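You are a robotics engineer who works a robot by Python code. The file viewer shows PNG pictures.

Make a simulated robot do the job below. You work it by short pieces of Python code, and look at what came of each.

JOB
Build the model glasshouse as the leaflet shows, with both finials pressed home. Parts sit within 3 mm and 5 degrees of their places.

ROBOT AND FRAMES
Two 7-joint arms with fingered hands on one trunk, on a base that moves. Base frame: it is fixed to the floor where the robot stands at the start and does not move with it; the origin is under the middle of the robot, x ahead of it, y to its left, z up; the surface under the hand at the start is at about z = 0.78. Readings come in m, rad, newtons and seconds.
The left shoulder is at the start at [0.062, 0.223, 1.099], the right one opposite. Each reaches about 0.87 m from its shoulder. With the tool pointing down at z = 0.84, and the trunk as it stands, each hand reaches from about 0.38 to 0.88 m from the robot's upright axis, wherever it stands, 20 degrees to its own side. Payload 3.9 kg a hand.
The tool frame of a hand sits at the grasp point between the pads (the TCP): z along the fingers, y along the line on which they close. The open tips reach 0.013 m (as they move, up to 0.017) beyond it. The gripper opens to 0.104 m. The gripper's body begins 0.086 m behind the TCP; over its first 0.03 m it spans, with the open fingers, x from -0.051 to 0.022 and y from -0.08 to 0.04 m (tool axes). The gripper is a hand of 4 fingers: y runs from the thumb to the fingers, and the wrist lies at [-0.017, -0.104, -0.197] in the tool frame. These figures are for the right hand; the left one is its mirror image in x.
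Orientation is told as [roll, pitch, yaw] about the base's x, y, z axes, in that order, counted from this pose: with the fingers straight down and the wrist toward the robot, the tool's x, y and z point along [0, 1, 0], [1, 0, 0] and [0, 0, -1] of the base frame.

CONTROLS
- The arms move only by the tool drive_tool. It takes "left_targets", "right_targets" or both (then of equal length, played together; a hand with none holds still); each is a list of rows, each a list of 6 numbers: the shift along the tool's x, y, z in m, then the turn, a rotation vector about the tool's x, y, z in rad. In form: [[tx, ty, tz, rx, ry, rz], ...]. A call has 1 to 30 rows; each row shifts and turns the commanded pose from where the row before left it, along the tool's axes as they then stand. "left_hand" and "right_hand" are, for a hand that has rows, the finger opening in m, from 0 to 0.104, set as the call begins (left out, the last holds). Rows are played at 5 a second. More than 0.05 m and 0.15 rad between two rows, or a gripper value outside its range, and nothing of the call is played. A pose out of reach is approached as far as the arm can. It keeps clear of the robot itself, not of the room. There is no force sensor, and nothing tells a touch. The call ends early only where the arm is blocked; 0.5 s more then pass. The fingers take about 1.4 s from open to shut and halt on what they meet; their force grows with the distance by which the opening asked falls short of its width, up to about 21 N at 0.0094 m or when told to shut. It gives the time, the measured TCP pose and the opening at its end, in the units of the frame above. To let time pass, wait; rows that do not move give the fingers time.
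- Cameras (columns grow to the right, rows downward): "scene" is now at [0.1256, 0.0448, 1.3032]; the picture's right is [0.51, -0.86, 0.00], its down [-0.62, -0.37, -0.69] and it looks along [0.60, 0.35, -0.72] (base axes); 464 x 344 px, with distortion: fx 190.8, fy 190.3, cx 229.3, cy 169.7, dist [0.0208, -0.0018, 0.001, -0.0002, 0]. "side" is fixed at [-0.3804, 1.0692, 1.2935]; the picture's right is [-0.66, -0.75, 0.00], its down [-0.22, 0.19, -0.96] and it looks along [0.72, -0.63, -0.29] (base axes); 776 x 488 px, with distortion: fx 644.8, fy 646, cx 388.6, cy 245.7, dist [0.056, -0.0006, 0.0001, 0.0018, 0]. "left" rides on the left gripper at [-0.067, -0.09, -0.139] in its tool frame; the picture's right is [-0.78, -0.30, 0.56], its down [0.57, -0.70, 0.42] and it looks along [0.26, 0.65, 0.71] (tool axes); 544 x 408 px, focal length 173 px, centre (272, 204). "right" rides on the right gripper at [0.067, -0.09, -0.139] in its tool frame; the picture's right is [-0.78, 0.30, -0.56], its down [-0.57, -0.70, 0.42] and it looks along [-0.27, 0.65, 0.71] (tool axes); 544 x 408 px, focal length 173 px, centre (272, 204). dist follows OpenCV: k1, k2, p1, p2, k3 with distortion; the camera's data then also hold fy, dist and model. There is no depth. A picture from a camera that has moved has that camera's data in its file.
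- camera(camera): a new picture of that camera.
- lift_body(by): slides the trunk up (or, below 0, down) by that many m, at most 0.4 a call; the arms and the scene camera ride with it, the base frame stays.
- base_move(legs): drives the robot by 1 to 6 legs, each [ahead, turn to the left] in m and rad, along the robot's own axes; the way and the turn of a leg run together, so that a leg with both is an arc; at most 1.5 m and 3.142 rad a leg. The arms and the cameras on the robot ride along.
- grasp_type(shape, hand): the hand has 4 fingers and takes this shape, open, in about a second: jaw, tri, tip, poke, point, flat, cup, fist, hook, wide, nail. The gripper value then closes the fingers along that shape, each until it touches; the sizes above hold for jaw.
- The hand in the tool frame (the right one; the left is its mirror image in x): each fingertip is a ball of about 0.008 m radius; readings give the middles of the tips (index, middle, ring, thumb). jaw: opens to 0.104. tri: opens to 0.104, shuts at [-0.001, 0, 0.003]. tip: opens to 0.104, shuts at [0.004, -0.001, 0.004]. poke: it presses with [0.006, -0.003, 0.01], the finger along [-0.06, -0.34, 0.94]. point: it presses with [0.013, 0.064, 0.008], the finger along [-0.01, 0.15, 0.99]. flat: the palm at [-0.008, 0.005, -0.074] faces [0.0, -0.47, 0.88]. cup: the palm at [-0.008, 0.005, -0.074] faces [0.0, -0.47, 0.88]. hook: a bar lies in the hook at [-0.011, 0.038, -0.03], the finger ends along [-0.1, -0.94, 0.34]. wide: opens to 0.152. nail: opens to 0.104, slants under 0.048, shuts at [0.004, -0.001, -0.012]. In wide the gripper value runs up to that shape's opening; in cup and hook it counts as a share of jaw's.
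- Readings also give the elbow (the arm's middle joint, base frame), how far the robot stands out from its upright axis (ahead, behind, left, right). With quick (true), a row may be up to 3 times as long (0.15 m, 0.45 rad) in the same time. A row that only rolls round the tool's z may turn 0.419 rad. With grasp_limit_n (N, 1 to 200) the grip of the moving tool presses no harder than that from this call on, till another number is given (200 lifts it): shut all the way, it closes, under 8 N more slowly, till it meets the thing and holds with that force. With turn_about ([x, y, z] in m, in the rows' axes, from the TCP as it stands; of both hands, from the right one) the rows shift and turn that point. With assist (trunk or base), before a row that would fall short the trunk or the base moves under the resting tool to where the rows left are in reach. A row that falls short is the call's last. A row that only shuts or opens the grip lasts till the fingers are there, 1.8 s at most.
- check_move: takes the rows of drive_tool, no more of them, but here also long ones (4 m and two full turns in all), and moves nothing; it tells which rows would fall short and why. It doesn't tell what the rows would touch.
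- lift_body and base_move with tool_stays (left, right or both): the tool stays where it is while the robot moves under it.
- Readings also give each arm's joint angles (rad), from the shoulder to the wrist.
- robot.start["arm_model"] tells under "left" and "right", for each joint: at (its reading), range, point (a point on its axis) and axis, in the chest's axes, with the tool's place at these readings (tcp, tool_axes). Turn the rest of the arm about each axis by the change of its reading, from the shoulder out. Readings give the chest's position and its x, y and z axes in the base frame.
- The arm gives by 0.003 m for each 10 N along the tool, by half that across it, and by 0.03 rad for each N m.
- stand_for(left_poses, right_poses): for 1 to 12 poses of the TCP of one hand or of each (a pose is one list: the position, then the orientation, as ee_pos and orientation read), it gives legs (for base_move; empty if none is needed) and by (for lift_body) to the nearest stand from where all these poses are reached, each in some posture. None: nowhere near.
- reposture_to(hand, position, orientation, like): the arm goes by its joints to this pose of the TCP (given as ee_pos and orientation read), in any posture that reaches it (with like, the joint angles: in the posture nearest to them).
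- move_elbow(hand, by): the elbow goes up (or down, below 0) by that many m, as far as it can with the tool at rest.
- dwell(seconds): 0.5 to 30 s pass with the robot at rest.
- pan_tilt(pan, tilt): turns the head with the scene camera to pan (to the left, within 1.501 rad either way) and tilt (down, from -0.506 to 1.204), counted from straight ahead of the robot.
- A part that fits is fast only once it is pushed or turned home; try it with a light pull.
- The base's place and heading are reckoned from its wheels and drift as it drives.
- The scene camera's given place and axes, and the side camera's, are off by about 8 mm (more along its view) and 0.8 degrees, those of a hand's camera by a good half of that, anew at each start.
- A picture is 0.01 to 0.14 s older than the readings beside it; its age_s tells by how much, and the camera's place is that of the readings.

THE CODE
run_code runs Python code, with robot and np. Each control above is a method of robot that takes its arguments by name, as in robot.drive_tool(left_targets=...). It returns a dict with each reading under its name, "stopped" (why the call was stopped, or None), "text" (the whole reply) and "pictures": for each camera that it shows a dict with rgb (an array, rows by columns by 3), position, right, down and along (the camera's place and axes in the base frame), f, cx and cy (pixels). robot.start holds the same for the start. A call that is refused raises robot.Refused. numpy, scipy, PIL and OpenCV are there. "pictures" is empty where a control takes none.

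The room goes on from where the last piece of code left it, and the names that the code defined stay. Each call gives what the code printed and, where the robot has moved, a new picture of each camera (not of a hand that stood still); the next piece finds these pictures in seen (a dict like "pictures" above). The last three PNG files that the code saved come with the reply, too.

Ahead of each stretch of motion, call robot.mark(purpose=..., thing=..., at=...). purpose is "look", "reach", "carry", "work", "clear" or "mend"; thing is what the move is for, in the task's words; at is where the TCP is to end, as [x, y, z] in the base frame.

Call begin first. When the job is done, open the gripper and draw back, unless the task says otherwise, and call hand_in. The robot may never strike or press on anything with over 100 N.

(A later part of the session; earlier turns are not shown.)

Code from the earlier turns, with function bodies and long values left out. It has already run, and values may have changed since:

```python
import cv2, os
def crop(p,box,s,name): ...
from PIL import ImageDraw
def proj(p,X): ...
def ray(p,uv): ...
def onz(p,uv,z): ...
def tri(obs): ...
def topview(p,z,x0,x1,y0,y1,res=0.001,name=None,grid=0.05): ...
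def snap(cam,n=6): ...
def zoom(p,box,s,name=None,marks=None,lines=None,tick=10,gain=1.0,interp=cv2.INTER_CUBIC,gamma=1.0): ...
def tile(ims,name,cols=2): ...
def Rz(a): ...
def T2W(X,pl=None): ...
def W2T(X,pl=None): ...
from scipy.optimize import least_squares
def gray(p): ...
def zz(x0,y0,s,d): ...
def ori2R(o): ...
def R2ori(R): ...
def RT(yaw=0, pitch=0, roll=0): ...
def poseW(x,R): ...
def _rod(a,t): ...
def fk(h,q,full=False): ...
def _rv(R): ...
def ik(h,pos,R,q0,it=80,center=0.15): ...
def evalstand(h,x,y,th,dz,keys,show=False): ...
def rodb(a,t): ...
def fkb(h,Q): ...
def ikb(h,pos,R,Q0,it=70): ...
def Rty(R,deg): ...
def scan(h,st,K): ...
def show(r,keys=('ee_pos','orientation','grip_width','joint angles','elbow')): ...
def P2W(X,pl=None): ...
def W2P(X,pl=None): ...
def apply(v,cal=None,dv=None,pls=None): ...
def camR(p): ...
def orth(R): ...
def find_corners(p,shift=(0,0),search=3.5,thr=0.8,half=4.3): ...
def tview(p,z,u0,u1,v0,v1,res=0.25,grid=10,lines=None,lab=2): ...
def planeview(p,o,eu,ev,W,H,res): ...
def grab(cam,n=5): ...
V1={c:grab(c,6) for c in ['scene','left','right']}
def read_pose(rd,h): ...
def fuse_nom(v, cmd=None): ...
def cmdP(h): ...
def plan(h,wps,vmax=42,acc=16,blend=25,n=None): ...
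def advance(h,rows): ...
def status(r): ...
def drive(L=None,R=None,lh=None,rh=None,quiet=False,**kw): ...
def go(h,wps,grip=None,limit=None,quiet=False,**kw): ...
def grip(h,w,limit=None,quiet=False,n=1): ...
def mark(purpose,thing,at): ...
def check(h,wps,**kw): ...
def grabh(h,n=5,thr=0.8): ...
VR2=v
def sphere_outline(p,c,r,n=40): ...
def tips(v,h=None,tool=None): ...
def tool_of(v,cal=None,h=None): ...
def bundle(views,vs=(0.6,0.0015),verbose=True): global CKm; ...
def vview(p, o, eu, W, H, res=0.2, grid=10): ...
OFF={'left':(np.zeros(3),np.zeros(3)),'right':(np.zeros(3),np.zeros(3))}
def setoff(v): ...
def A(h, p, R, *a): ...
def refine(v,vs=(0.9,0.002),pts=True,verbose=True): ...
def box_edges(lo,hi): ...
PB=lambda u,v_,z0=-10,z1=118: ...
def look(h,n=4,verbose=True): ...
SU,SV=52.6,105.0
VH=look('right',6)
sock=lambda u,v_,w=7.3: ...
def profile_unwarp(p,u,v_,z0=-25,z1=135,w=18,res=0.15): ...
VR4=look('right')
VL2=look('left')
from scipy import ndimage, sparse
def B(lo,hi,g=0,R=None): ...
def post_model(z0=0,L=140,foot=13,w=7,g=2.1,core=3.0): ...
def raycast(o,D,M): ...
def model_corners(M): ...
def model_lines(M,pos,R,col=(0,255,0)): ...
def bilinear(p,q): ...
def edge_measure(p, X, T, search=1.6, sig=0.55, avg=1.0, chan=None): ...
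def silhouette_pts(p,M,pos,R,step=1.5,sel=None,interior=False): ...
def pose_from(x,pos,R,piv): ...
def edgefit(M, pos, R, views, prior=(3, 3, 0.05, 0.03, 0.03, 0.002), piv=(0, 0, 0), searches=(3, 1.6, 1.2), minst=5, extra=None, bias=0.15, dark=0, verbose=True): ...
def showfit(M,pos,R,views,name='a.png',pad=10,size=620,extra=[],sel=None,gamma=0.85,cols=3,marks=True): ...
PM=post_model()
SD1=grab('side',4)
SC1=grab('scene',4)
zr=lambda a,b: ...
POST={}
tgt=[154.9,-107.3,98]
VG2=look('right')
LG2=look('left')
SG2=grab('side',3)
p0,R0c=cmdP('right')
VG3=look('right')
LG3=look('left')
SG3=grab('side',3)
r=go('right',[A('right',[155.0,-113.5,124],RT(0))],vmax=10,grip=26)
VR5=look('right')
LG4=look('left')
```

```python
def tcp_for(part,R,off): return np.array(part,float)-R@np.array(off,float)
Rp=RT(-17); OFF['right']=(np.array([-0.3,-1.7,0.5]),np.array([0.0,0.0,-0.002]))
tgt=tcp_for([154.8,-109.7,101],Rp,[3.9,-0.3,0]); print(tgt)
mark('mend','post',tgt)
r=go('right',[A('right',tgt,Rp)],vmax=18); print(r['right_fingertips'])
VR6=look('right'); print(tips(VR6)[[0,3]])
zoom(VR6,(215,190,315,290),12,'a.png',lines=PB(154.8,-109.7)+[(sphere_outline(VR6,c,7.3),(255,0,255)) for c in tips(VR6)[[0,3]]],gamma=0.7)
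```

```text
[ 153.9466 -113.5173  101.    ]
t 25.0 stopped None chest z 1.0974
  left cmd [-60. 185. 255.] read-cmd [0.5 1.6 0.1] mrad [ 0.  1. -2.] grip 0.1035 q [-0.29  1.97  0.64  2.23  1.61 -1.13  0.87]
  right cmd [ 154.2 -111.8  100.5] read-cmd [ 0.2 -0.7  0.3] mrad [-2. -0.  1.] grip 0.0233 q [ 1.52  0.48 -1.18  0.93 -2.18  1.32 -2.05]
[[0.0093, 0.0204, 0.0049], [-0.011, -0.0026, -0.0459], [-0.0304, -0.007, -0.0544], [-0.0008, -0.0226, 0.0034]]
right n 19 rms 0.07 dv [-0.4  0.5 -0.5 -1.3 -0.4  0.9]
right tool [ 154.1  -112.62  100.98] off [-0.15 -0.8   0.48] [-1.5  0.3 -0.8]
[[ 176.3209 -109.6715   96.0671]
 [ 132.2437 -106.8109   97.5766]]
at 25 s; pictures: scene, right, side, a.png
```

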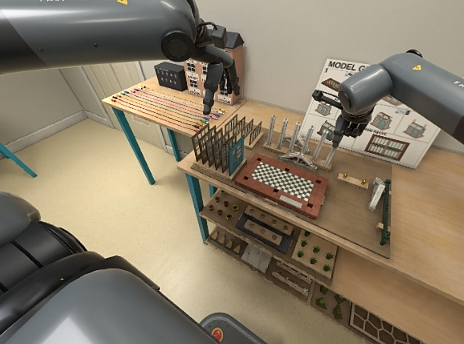

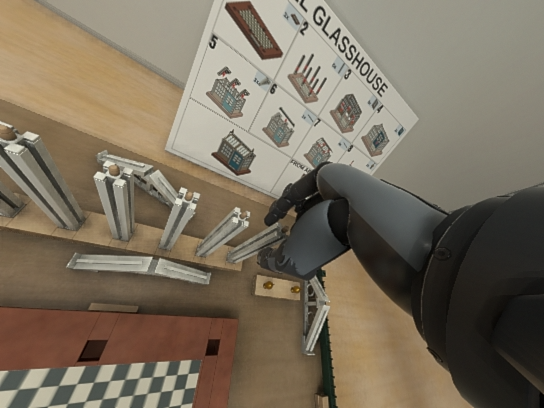

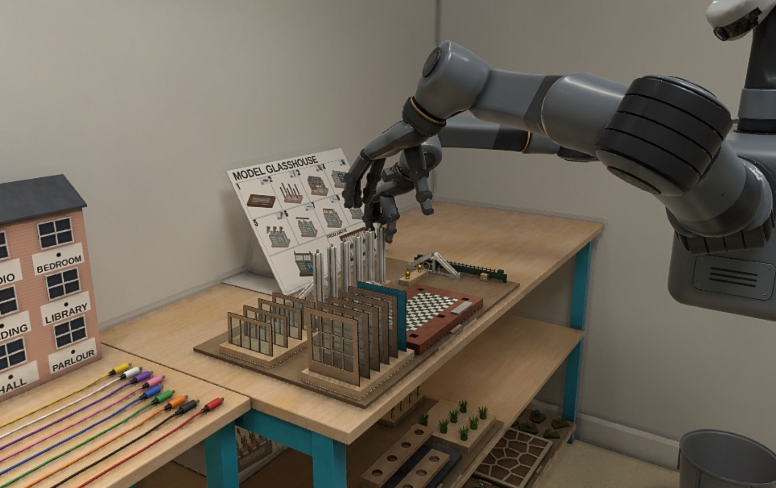

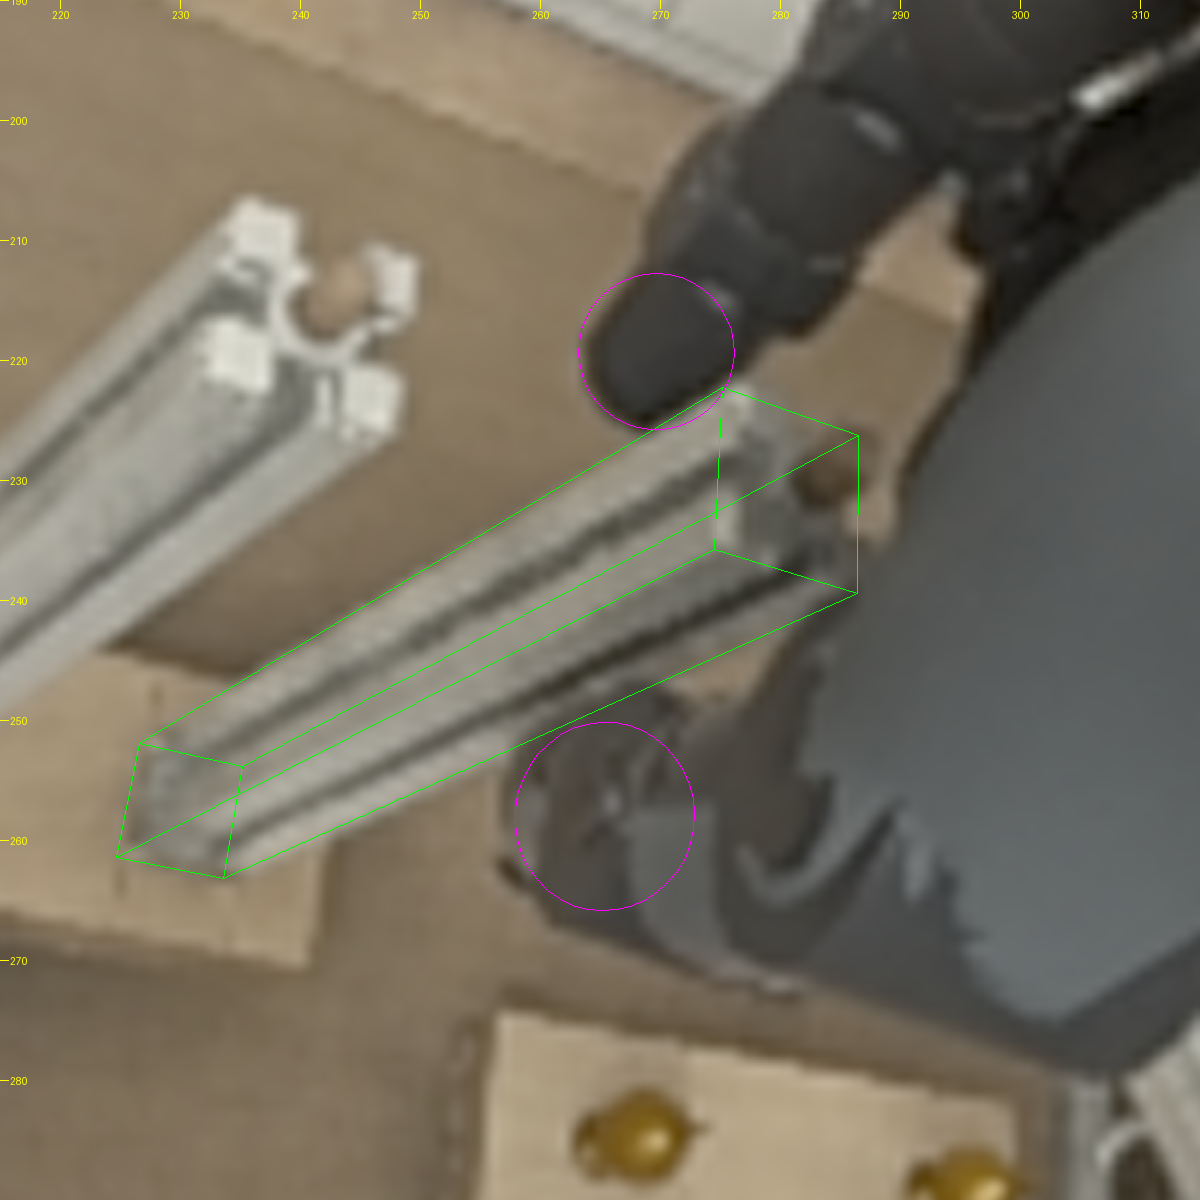

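```python
rows=plan('right',[A('right',tgt,Rp)])+[[0.]*6]
r=drive(R=rows,rh=0,grasp_limit_n=12); print(r['right_fingertips'])
def scene(n=4):
    v=grab('scene',n); v['ck']=find_corners(v,thr=0.7); refine(v,verbose=False); return v
VG4=look('right'); LG5=look('left'); CG=scene(); SG=grab('side',3); print(tips(VG4)[[0,3]])
vs=[(VG4,zr(16,70)),(LG5,zr(16,100)),(CG,zr(16,100))]
pg=edgefit(PM,*POST[6],vs,prior=(0.3,0.3,0.01,0.03,0.03,0.002),searches=(2,1.2))
print('top shift',pg[0]+pg[1]@[0,0,120]-POST[6][0]-POST[6][1]@[0,0,120])
showfit(PM,*pg,vs+[SG],cols=2,size=750)
tile([profile_unwarp(q,154.6,-109.5) for q in [VR6,VG4,LG4,LG5,SC1,CG,SD1,SG]],'b.png',8)
```

```text
t 25.9 stopped None chest z 1.0974
  left cmd [-60. 185. 255.] read-cmd [0.4 1.4 0.2] mrad [ 0.  1. -2.] grip 0.1035 q [-0.29  1.97  0.64  2.23  1.61 -1.13  0.87]
  right cmd [ 154.1 -112.7  100.5] read-cmd [-0.6 -0.3  0.3] mrad [-4. -0.  3.] grip 0.0062 q [ 1.52  0.48 -1.18  0.93 -2.18  1.32 -2.05]
[[0.0074, 0.0108, 0.0057], [-0.011, -0.0026, -0.0459], [-0.0304, -0.007, -0.0544], [-0.0001, -0.0161, 0.0029]]
right n 19 rms 0.08 dv [ 0.4 -0.3 -0.9 -1.5  0.4  2. ]
right tool [ 153.24 -112.89  101.31] off [-0.85 -0.17  0.78] [-2.6  0.4 -0.1]
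left n 119 rms 0.06 dv [-0.2  0.1 -0.3 -0.4  0.5  0.1]
left tool [-59.9  186.25 255.57] off [0.1  1.25 0.57] [-0.4  0.6 -2.3]
[[ 165.7329 -108.9652   95.6002]
 [ 137.8153 -108.2871   98.4018]]
fit [ 154.7  -109.35  -22.  ] rot deg [-0.22 -1.43 -0.  ] sd [0.22 0.21 0.01] [0.23 0.27 0.11] [('right', 28, 0.09, 0.03), ('left', 39, 0.04, 0.0), ('scene', 24, 0.07, 0.03)]
top shift [-2.7386  0.8185 -0.0379]
at 26 s; pictures: scene, right, side, a.png, b.png
```

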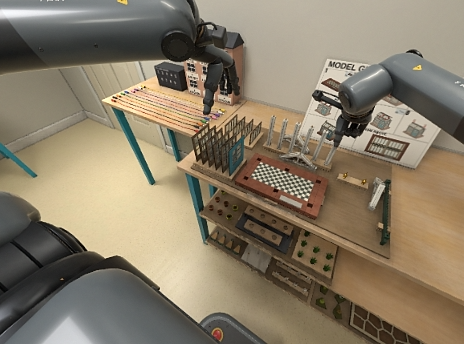

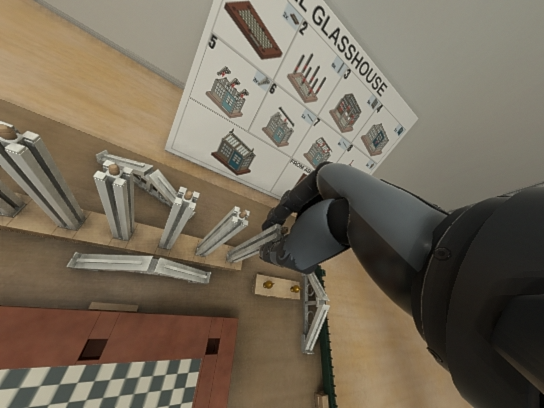

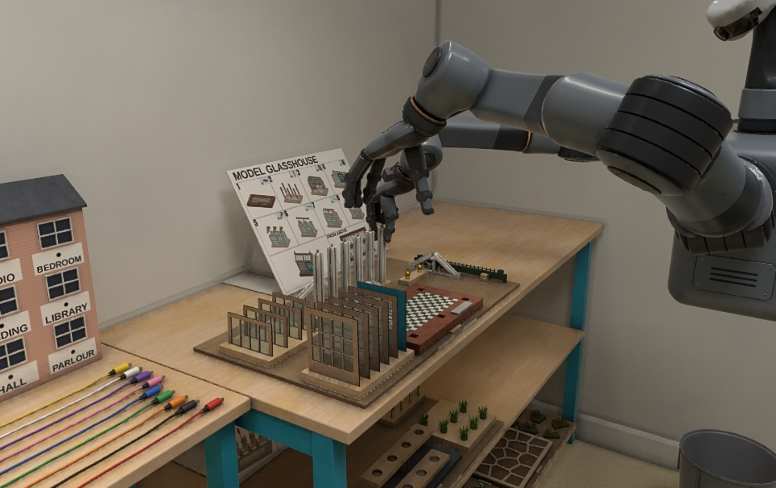

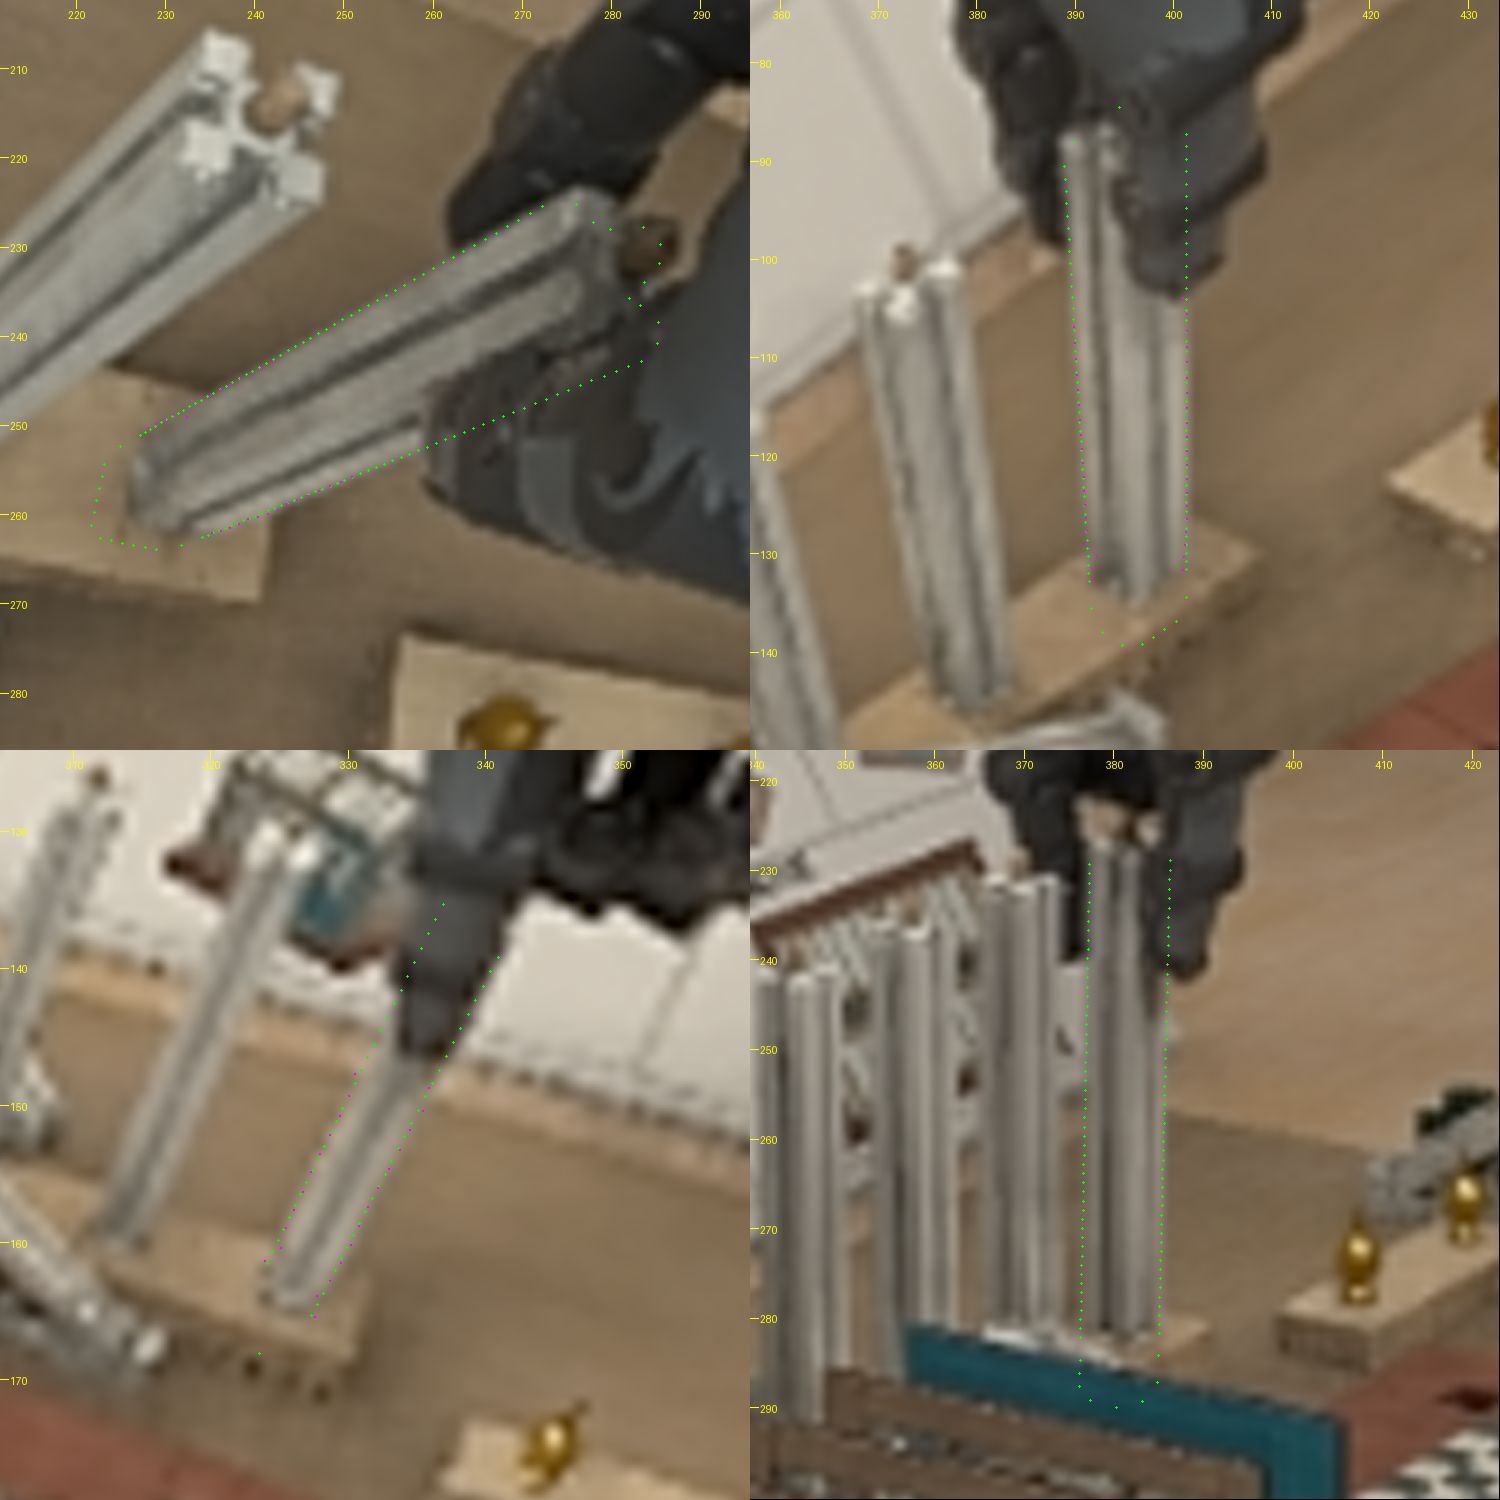

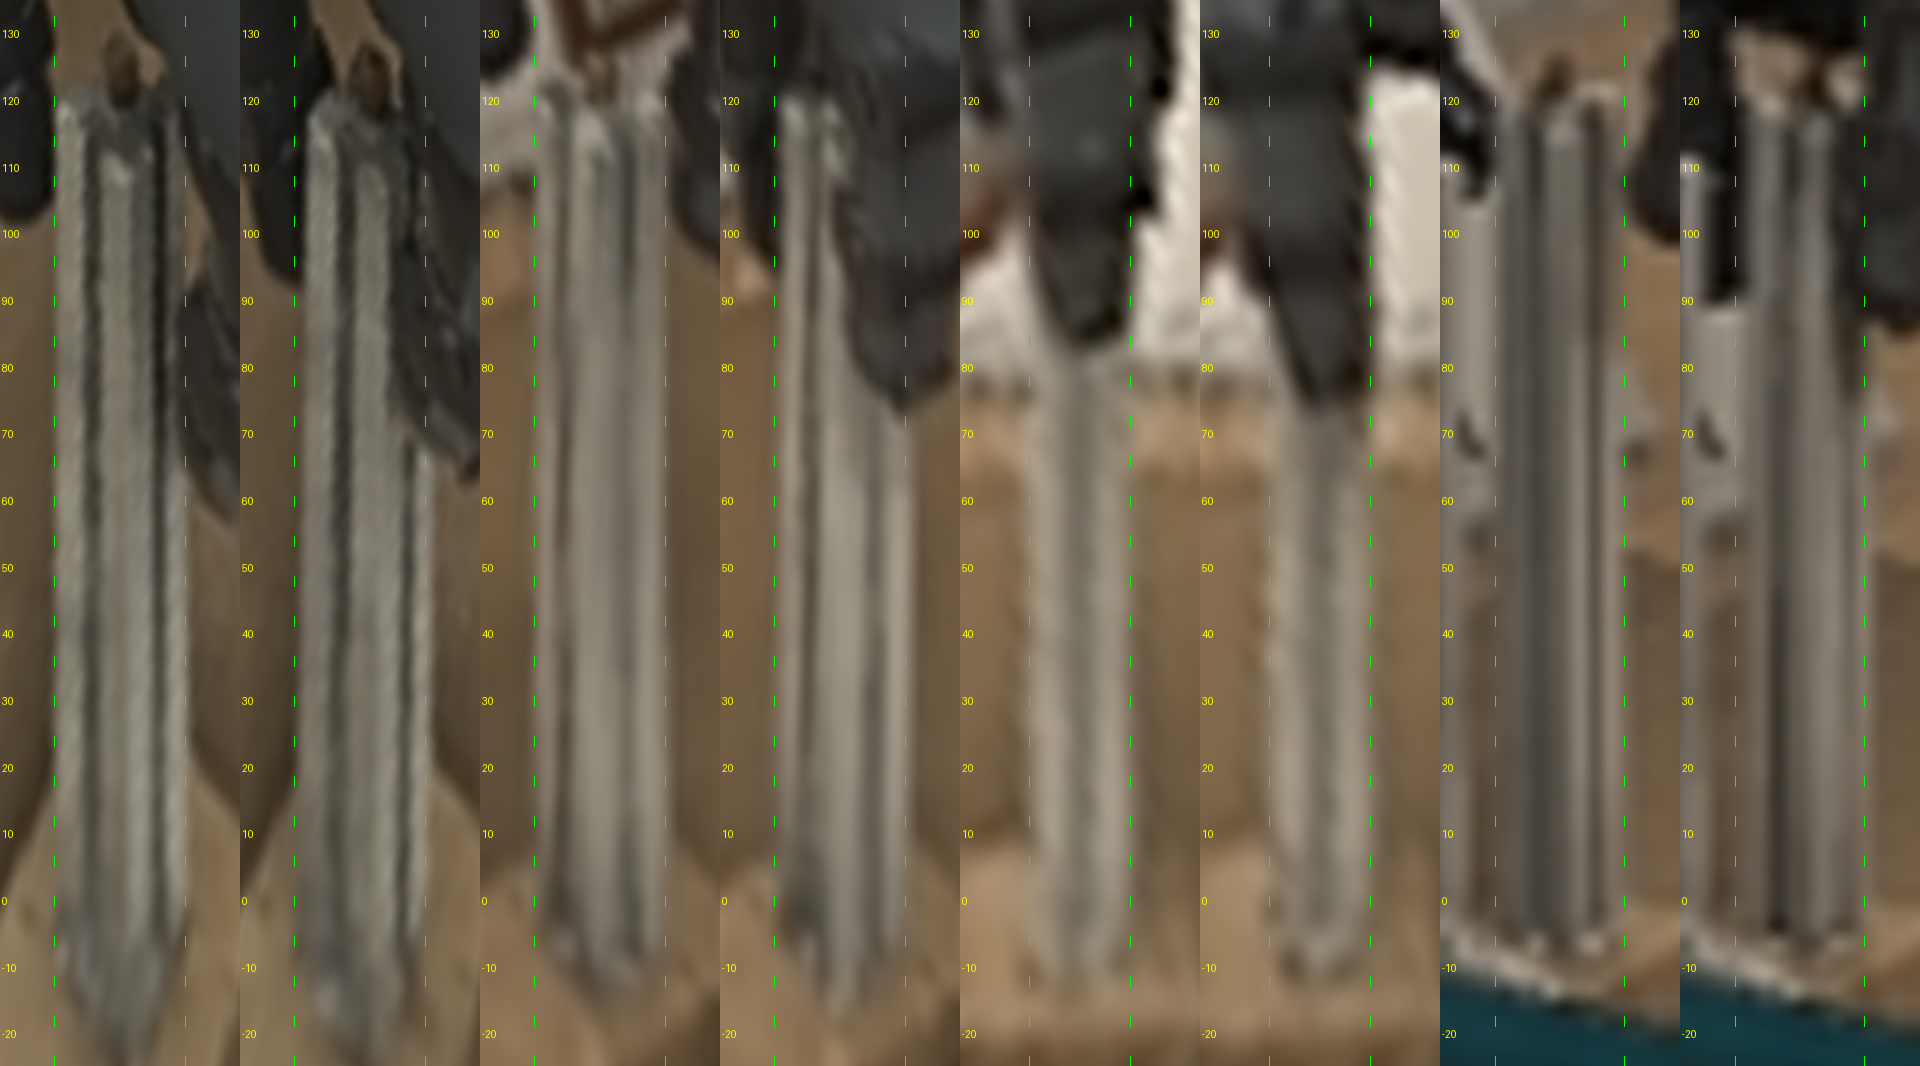

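```python
p0,R0c=cmdP('right')
mark('carry','post',p0+[2.8,-0.8,7])
r=go('right',[(p0+[2.9,-0.8,0],R0c),(p0+[2.9,-0.8,7],R0c)],vmax=4,blend=0.5); print(r['right_fingertips'])
VG5=look('right'); LG6=look('left'); CG2=scene(); SG5=grab('side',3); print(tips(VG5)[[0,3]])
vs=[(VG5,zr(16,70)),(LG6,zr(16,100)),(CG2,zr(16,100))]
pg=edgefit(PM,POST[6][0]+[0,0,7],np.eye(3),vs,prior=(0.5,0.5,0.01,0.03,0.03,0.002),searches=(2,1.2))
tile([profile_unwarp(q,154.6,-109.5) for q in [VG4,VG5,LG5,LG6,CG,CG2,SG,SG5]],'b.png',8)
```

```text
t 27.0 stopped None chest z 1.0974
  left cmd [-60. 185. 255.] read-cmd [0.7 1.3 0.1] mrad [ 0.  1. -2.] grip 0.1035 q [-0.29  1.97  0.64  2.23  1.61 -1.13  0.87]
  right cmd [ 157.  -113.5  107.5] read-cmd [ 0.7 -2.6 -0.4] mrad [-4. -0.  3.] grip 0.0083 q [ 1.53  0.48 -1.18  0.91 -2.18  1.32 -2.07]
[[0.0074, 0.0096, 0.0042], [-0.0117, -0.0035, -0.0551], [-0.0299, -0.006, -0.063], [-0.0018, -0.013, 0.0014]]
right n 17 rms 0.13 dv [-0.4 -0.2 -1.3 -1.8 -0.4  2.9]
right tool [ 157.34 -115.09  106.9 ] off [ 0.35 -1.57 -0.62] [-2.1 -0.1 -1. ]
left n 119 rms 0.05 dv [-0.2  0.2 -0.4 -0.4  0.5  0.1]
left tool [-59.63 186.21 255.44] off [0.37 1.21 0.44] [-0.3  0.7 -2.3]
[[ 168.6907 -110.8232  102.7053]
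 [ 144.3867 -113.0059  105.496 ]]
fit [ 154.63 -109.79  -15.  ] rot deg [0.6  0.67 0.  ] sd [0.29 0.27 0.01] [0.28 0.33 0.11] [('right', 30, 0.05, -0.09), ('left', 41, 0.06, -0.01), ('scene', 27, 0.06, 0.15)]
at 27 s; pictures: scene, right, side, b.png
```

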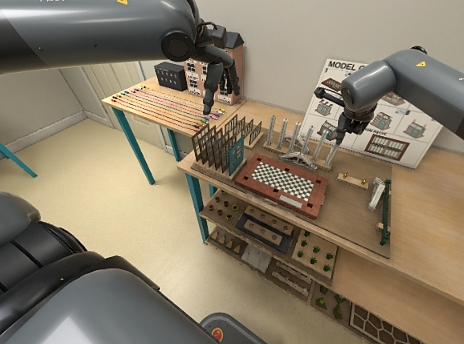

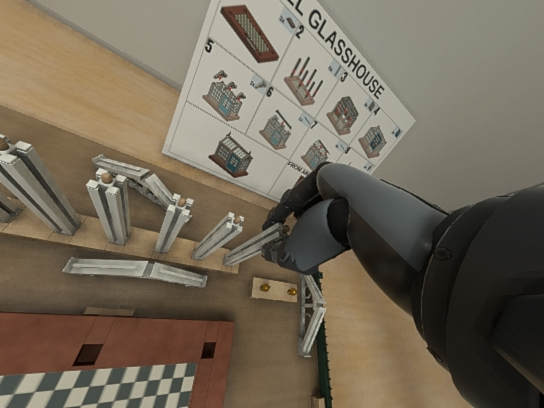

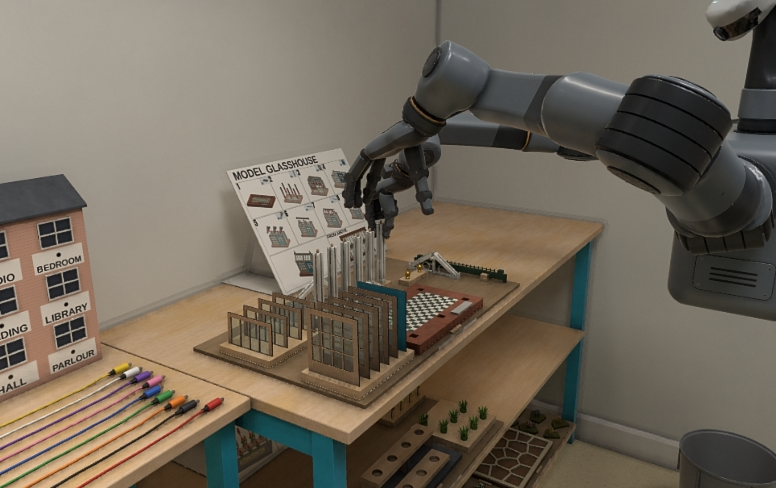

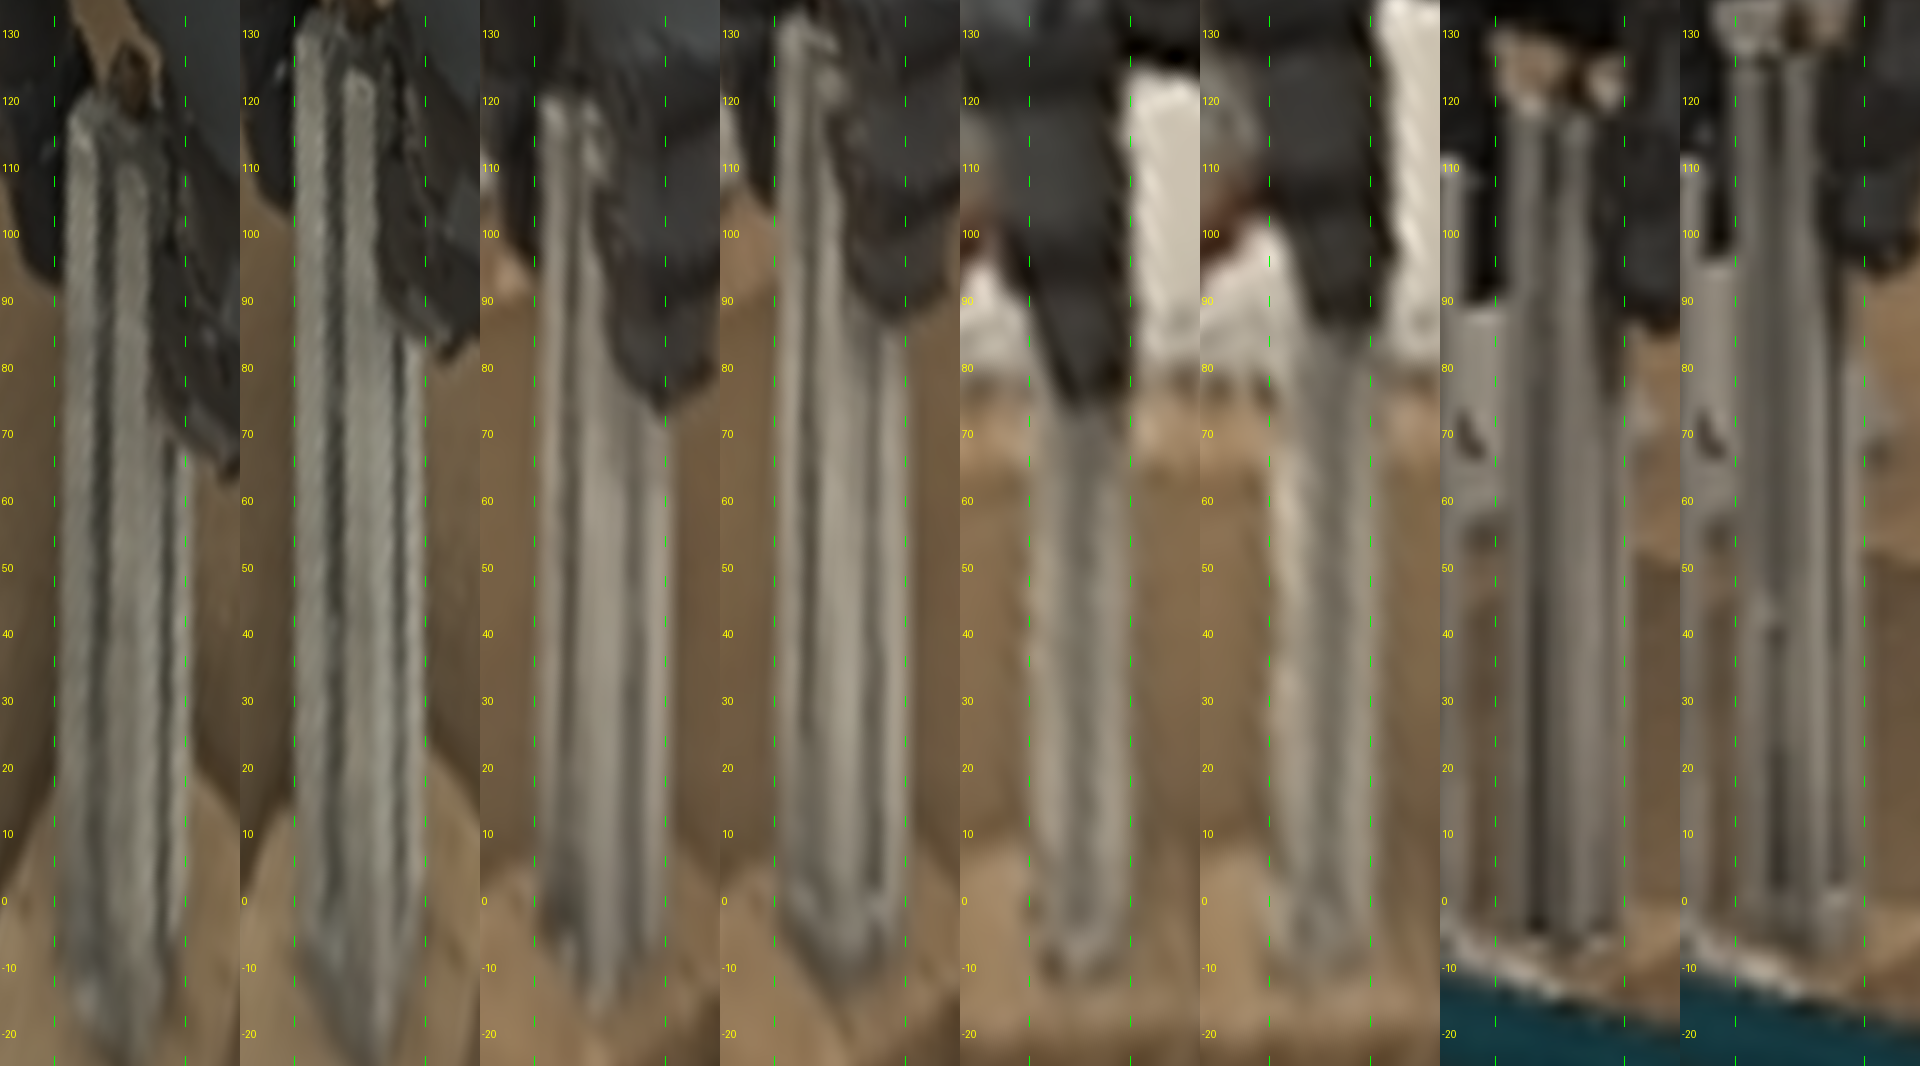

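```python
OFF['right']=(np.array([-0.3,-1.7,0.6]),np.array([0.0,0.0,-0.002]))
p0,R0c=cmdP('right')
Rp2=RT(-19)
tgt=tcp_for([-SU,-SV,128],Rp2,[2.8,-1.7,0])
mark('carry','post',tgt)
wp=[(p0+[-0.5,0.5,12],R0c,10),(p0+[-0.5,0.5,42],R0c,30),A('right',tgt+[0,0,20],Rp2),A('right',tgt,Rp2,10)]
r=go('right',wp,blend=[0,18,12]); print(r['right_fingertips'])
VH=look('right',6); LH=look('left',6); SH=grab('side',4); CH=scene()
zoom(VH,(210,205,300,280),14,'a.png',lines=sock(-SU,-SV),gamma=0.8)
tile([profile_unwarp(q,-SU,-SV,-15,160) for q in [VH,LH,SH,CH]],'b.png',4)
```

```text
t 29.6 stopped None chest z 1.0972
  left cmd [-60. 185. 255.] read-cmd [0.4 1.3 0.2] mrad [ 0.  1. -2.] grip 0.1035 q [-0.29  1.97  0.64  2.23  1.61 -1.12  0.87]
  right cmd [ -51.6 -106.5  127.4] read-cmd [ 0.5 -0.4  3. ] mrad [-3.  0.  3.] grip 0.0086 q [ 1.51  0.78 -1.17  1.83 -2.11  1.71 -1.53]
[[0.0073, 0.0089, 0.0042], [-0.0117, -0.0012, -0.0572], [-0.0306, -0.0038, -0.0653], [-0.0015, -0.0128, 0.0011]]
right n 119 rms 0.06 dv [-1.2 -0.4 -0.6  0.7  1.5 -0.6]
right tool [ -51.13 -106.81  129.85] off [ 0.48 -0.31  2.45] [-4.  -2.1  3.4]
left n 119 rms 0.05 dv [-0.2  0.2 -0.3 -0.4  0.5  0.2]
left tool [-59.78 186.15 255.51] off [0.22 1.15 0.51] [-0.2  0.6 -2.4]
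at 30 s; pictures: scene, right, side, a.png, b.png
```

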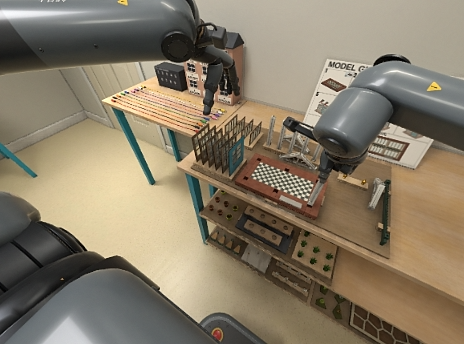

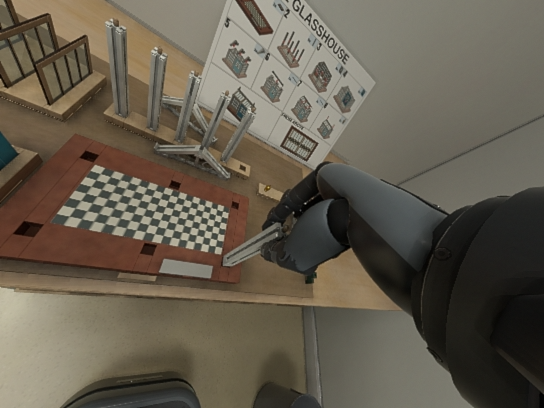

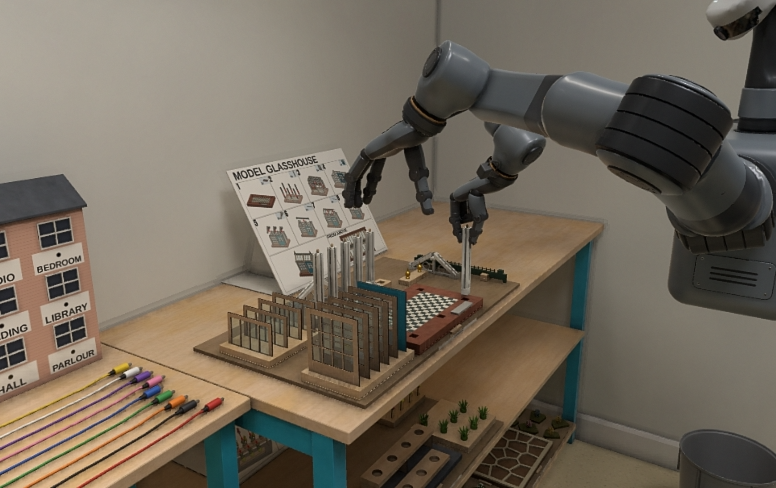

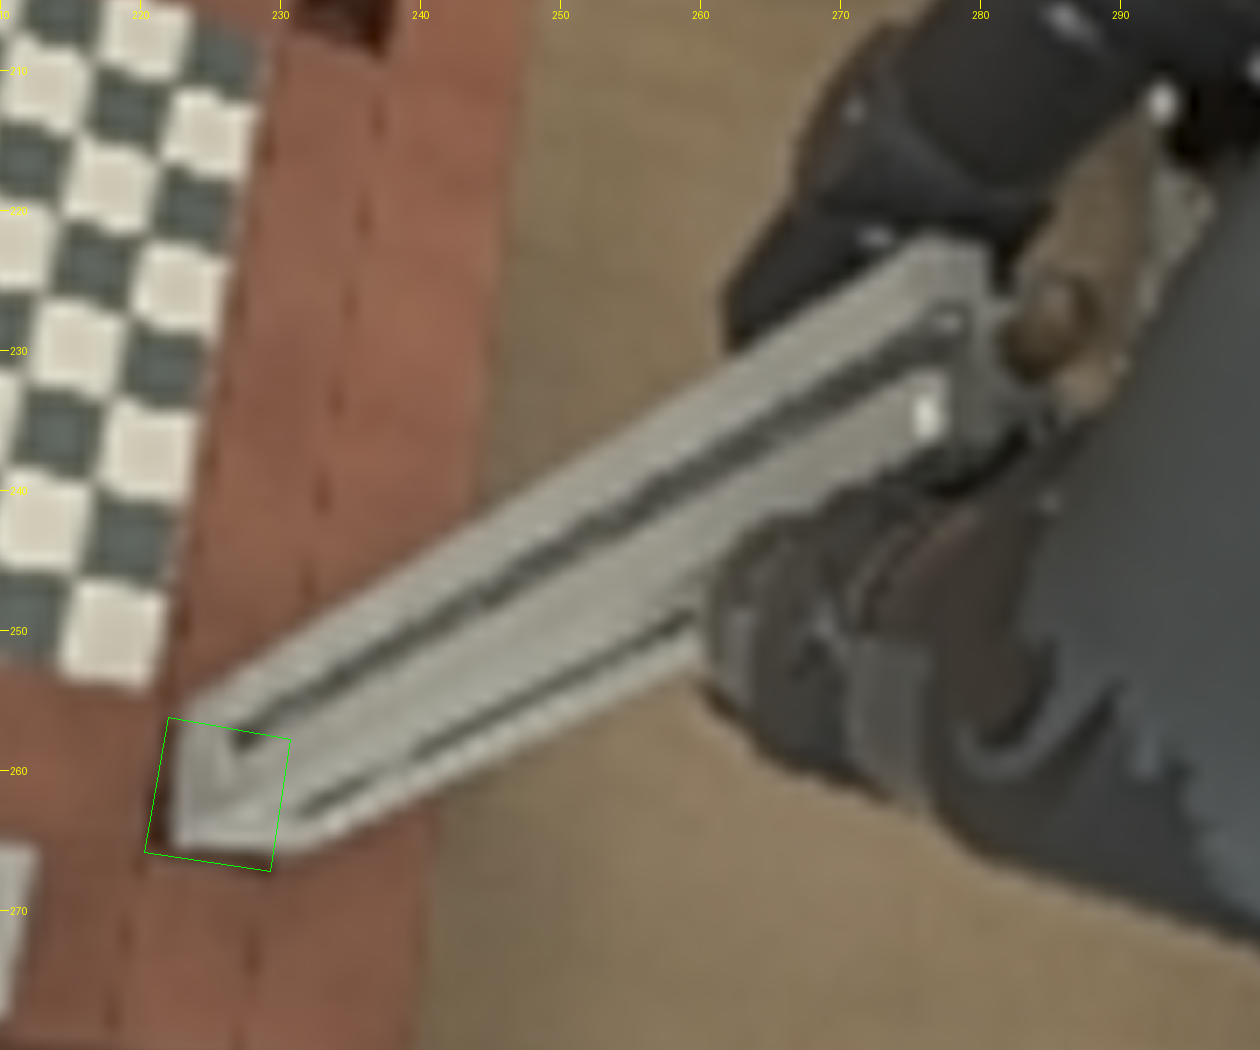

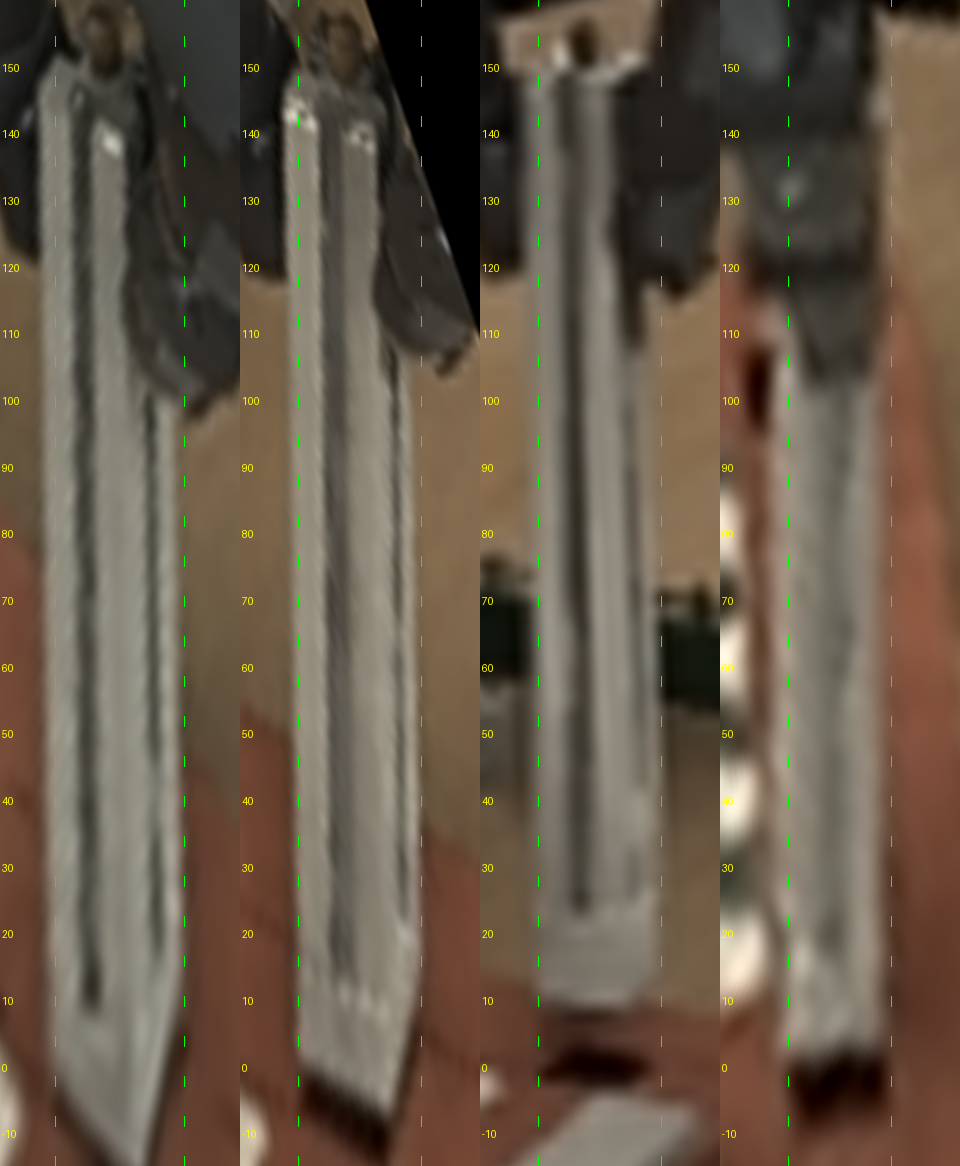

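```python
PM=post_model(L=139.5,foot=14)
def held_views(V,L_,S,C):
    return [(V,lambda X:(X[:,2]<85)),(L_,lambda X:(X[:,2]<90)),(S,lambda X:(X[:,2]<95)),(C,lambda X:(X[:,2]<85))]
vs=held_views(VH,LH,SH,CH)
ph=edgefit(PM,[-52.3,-104.6,11],Rz(np.radians(8)),vs,prior=(2,2,2,0.03,0.03,0.1),searches=(2.5,1.6,1.2))
showfit(PM,*ph,vs,cols=2,size=750,sel=[[-7,-7,-4],[7,7,45],[7,-7,-4],[-7,7,-4]],extra=sock(-SU,-SV),pad=5)
```

```text
fit [ -53.68 -102.66   12.48] rot deg [-0.01  0.84  5.18] sd [0.12 0.21 0.44] [0.23 0.14 0.9 ] [('right', 53, 0.04, 0.03), ('left', 71, 0.07, 0.06), ('side', 57, 0.18, 0.05), ('scene', 28, 0.05, -0.09)]
at 30 s; pictures: a.png
```

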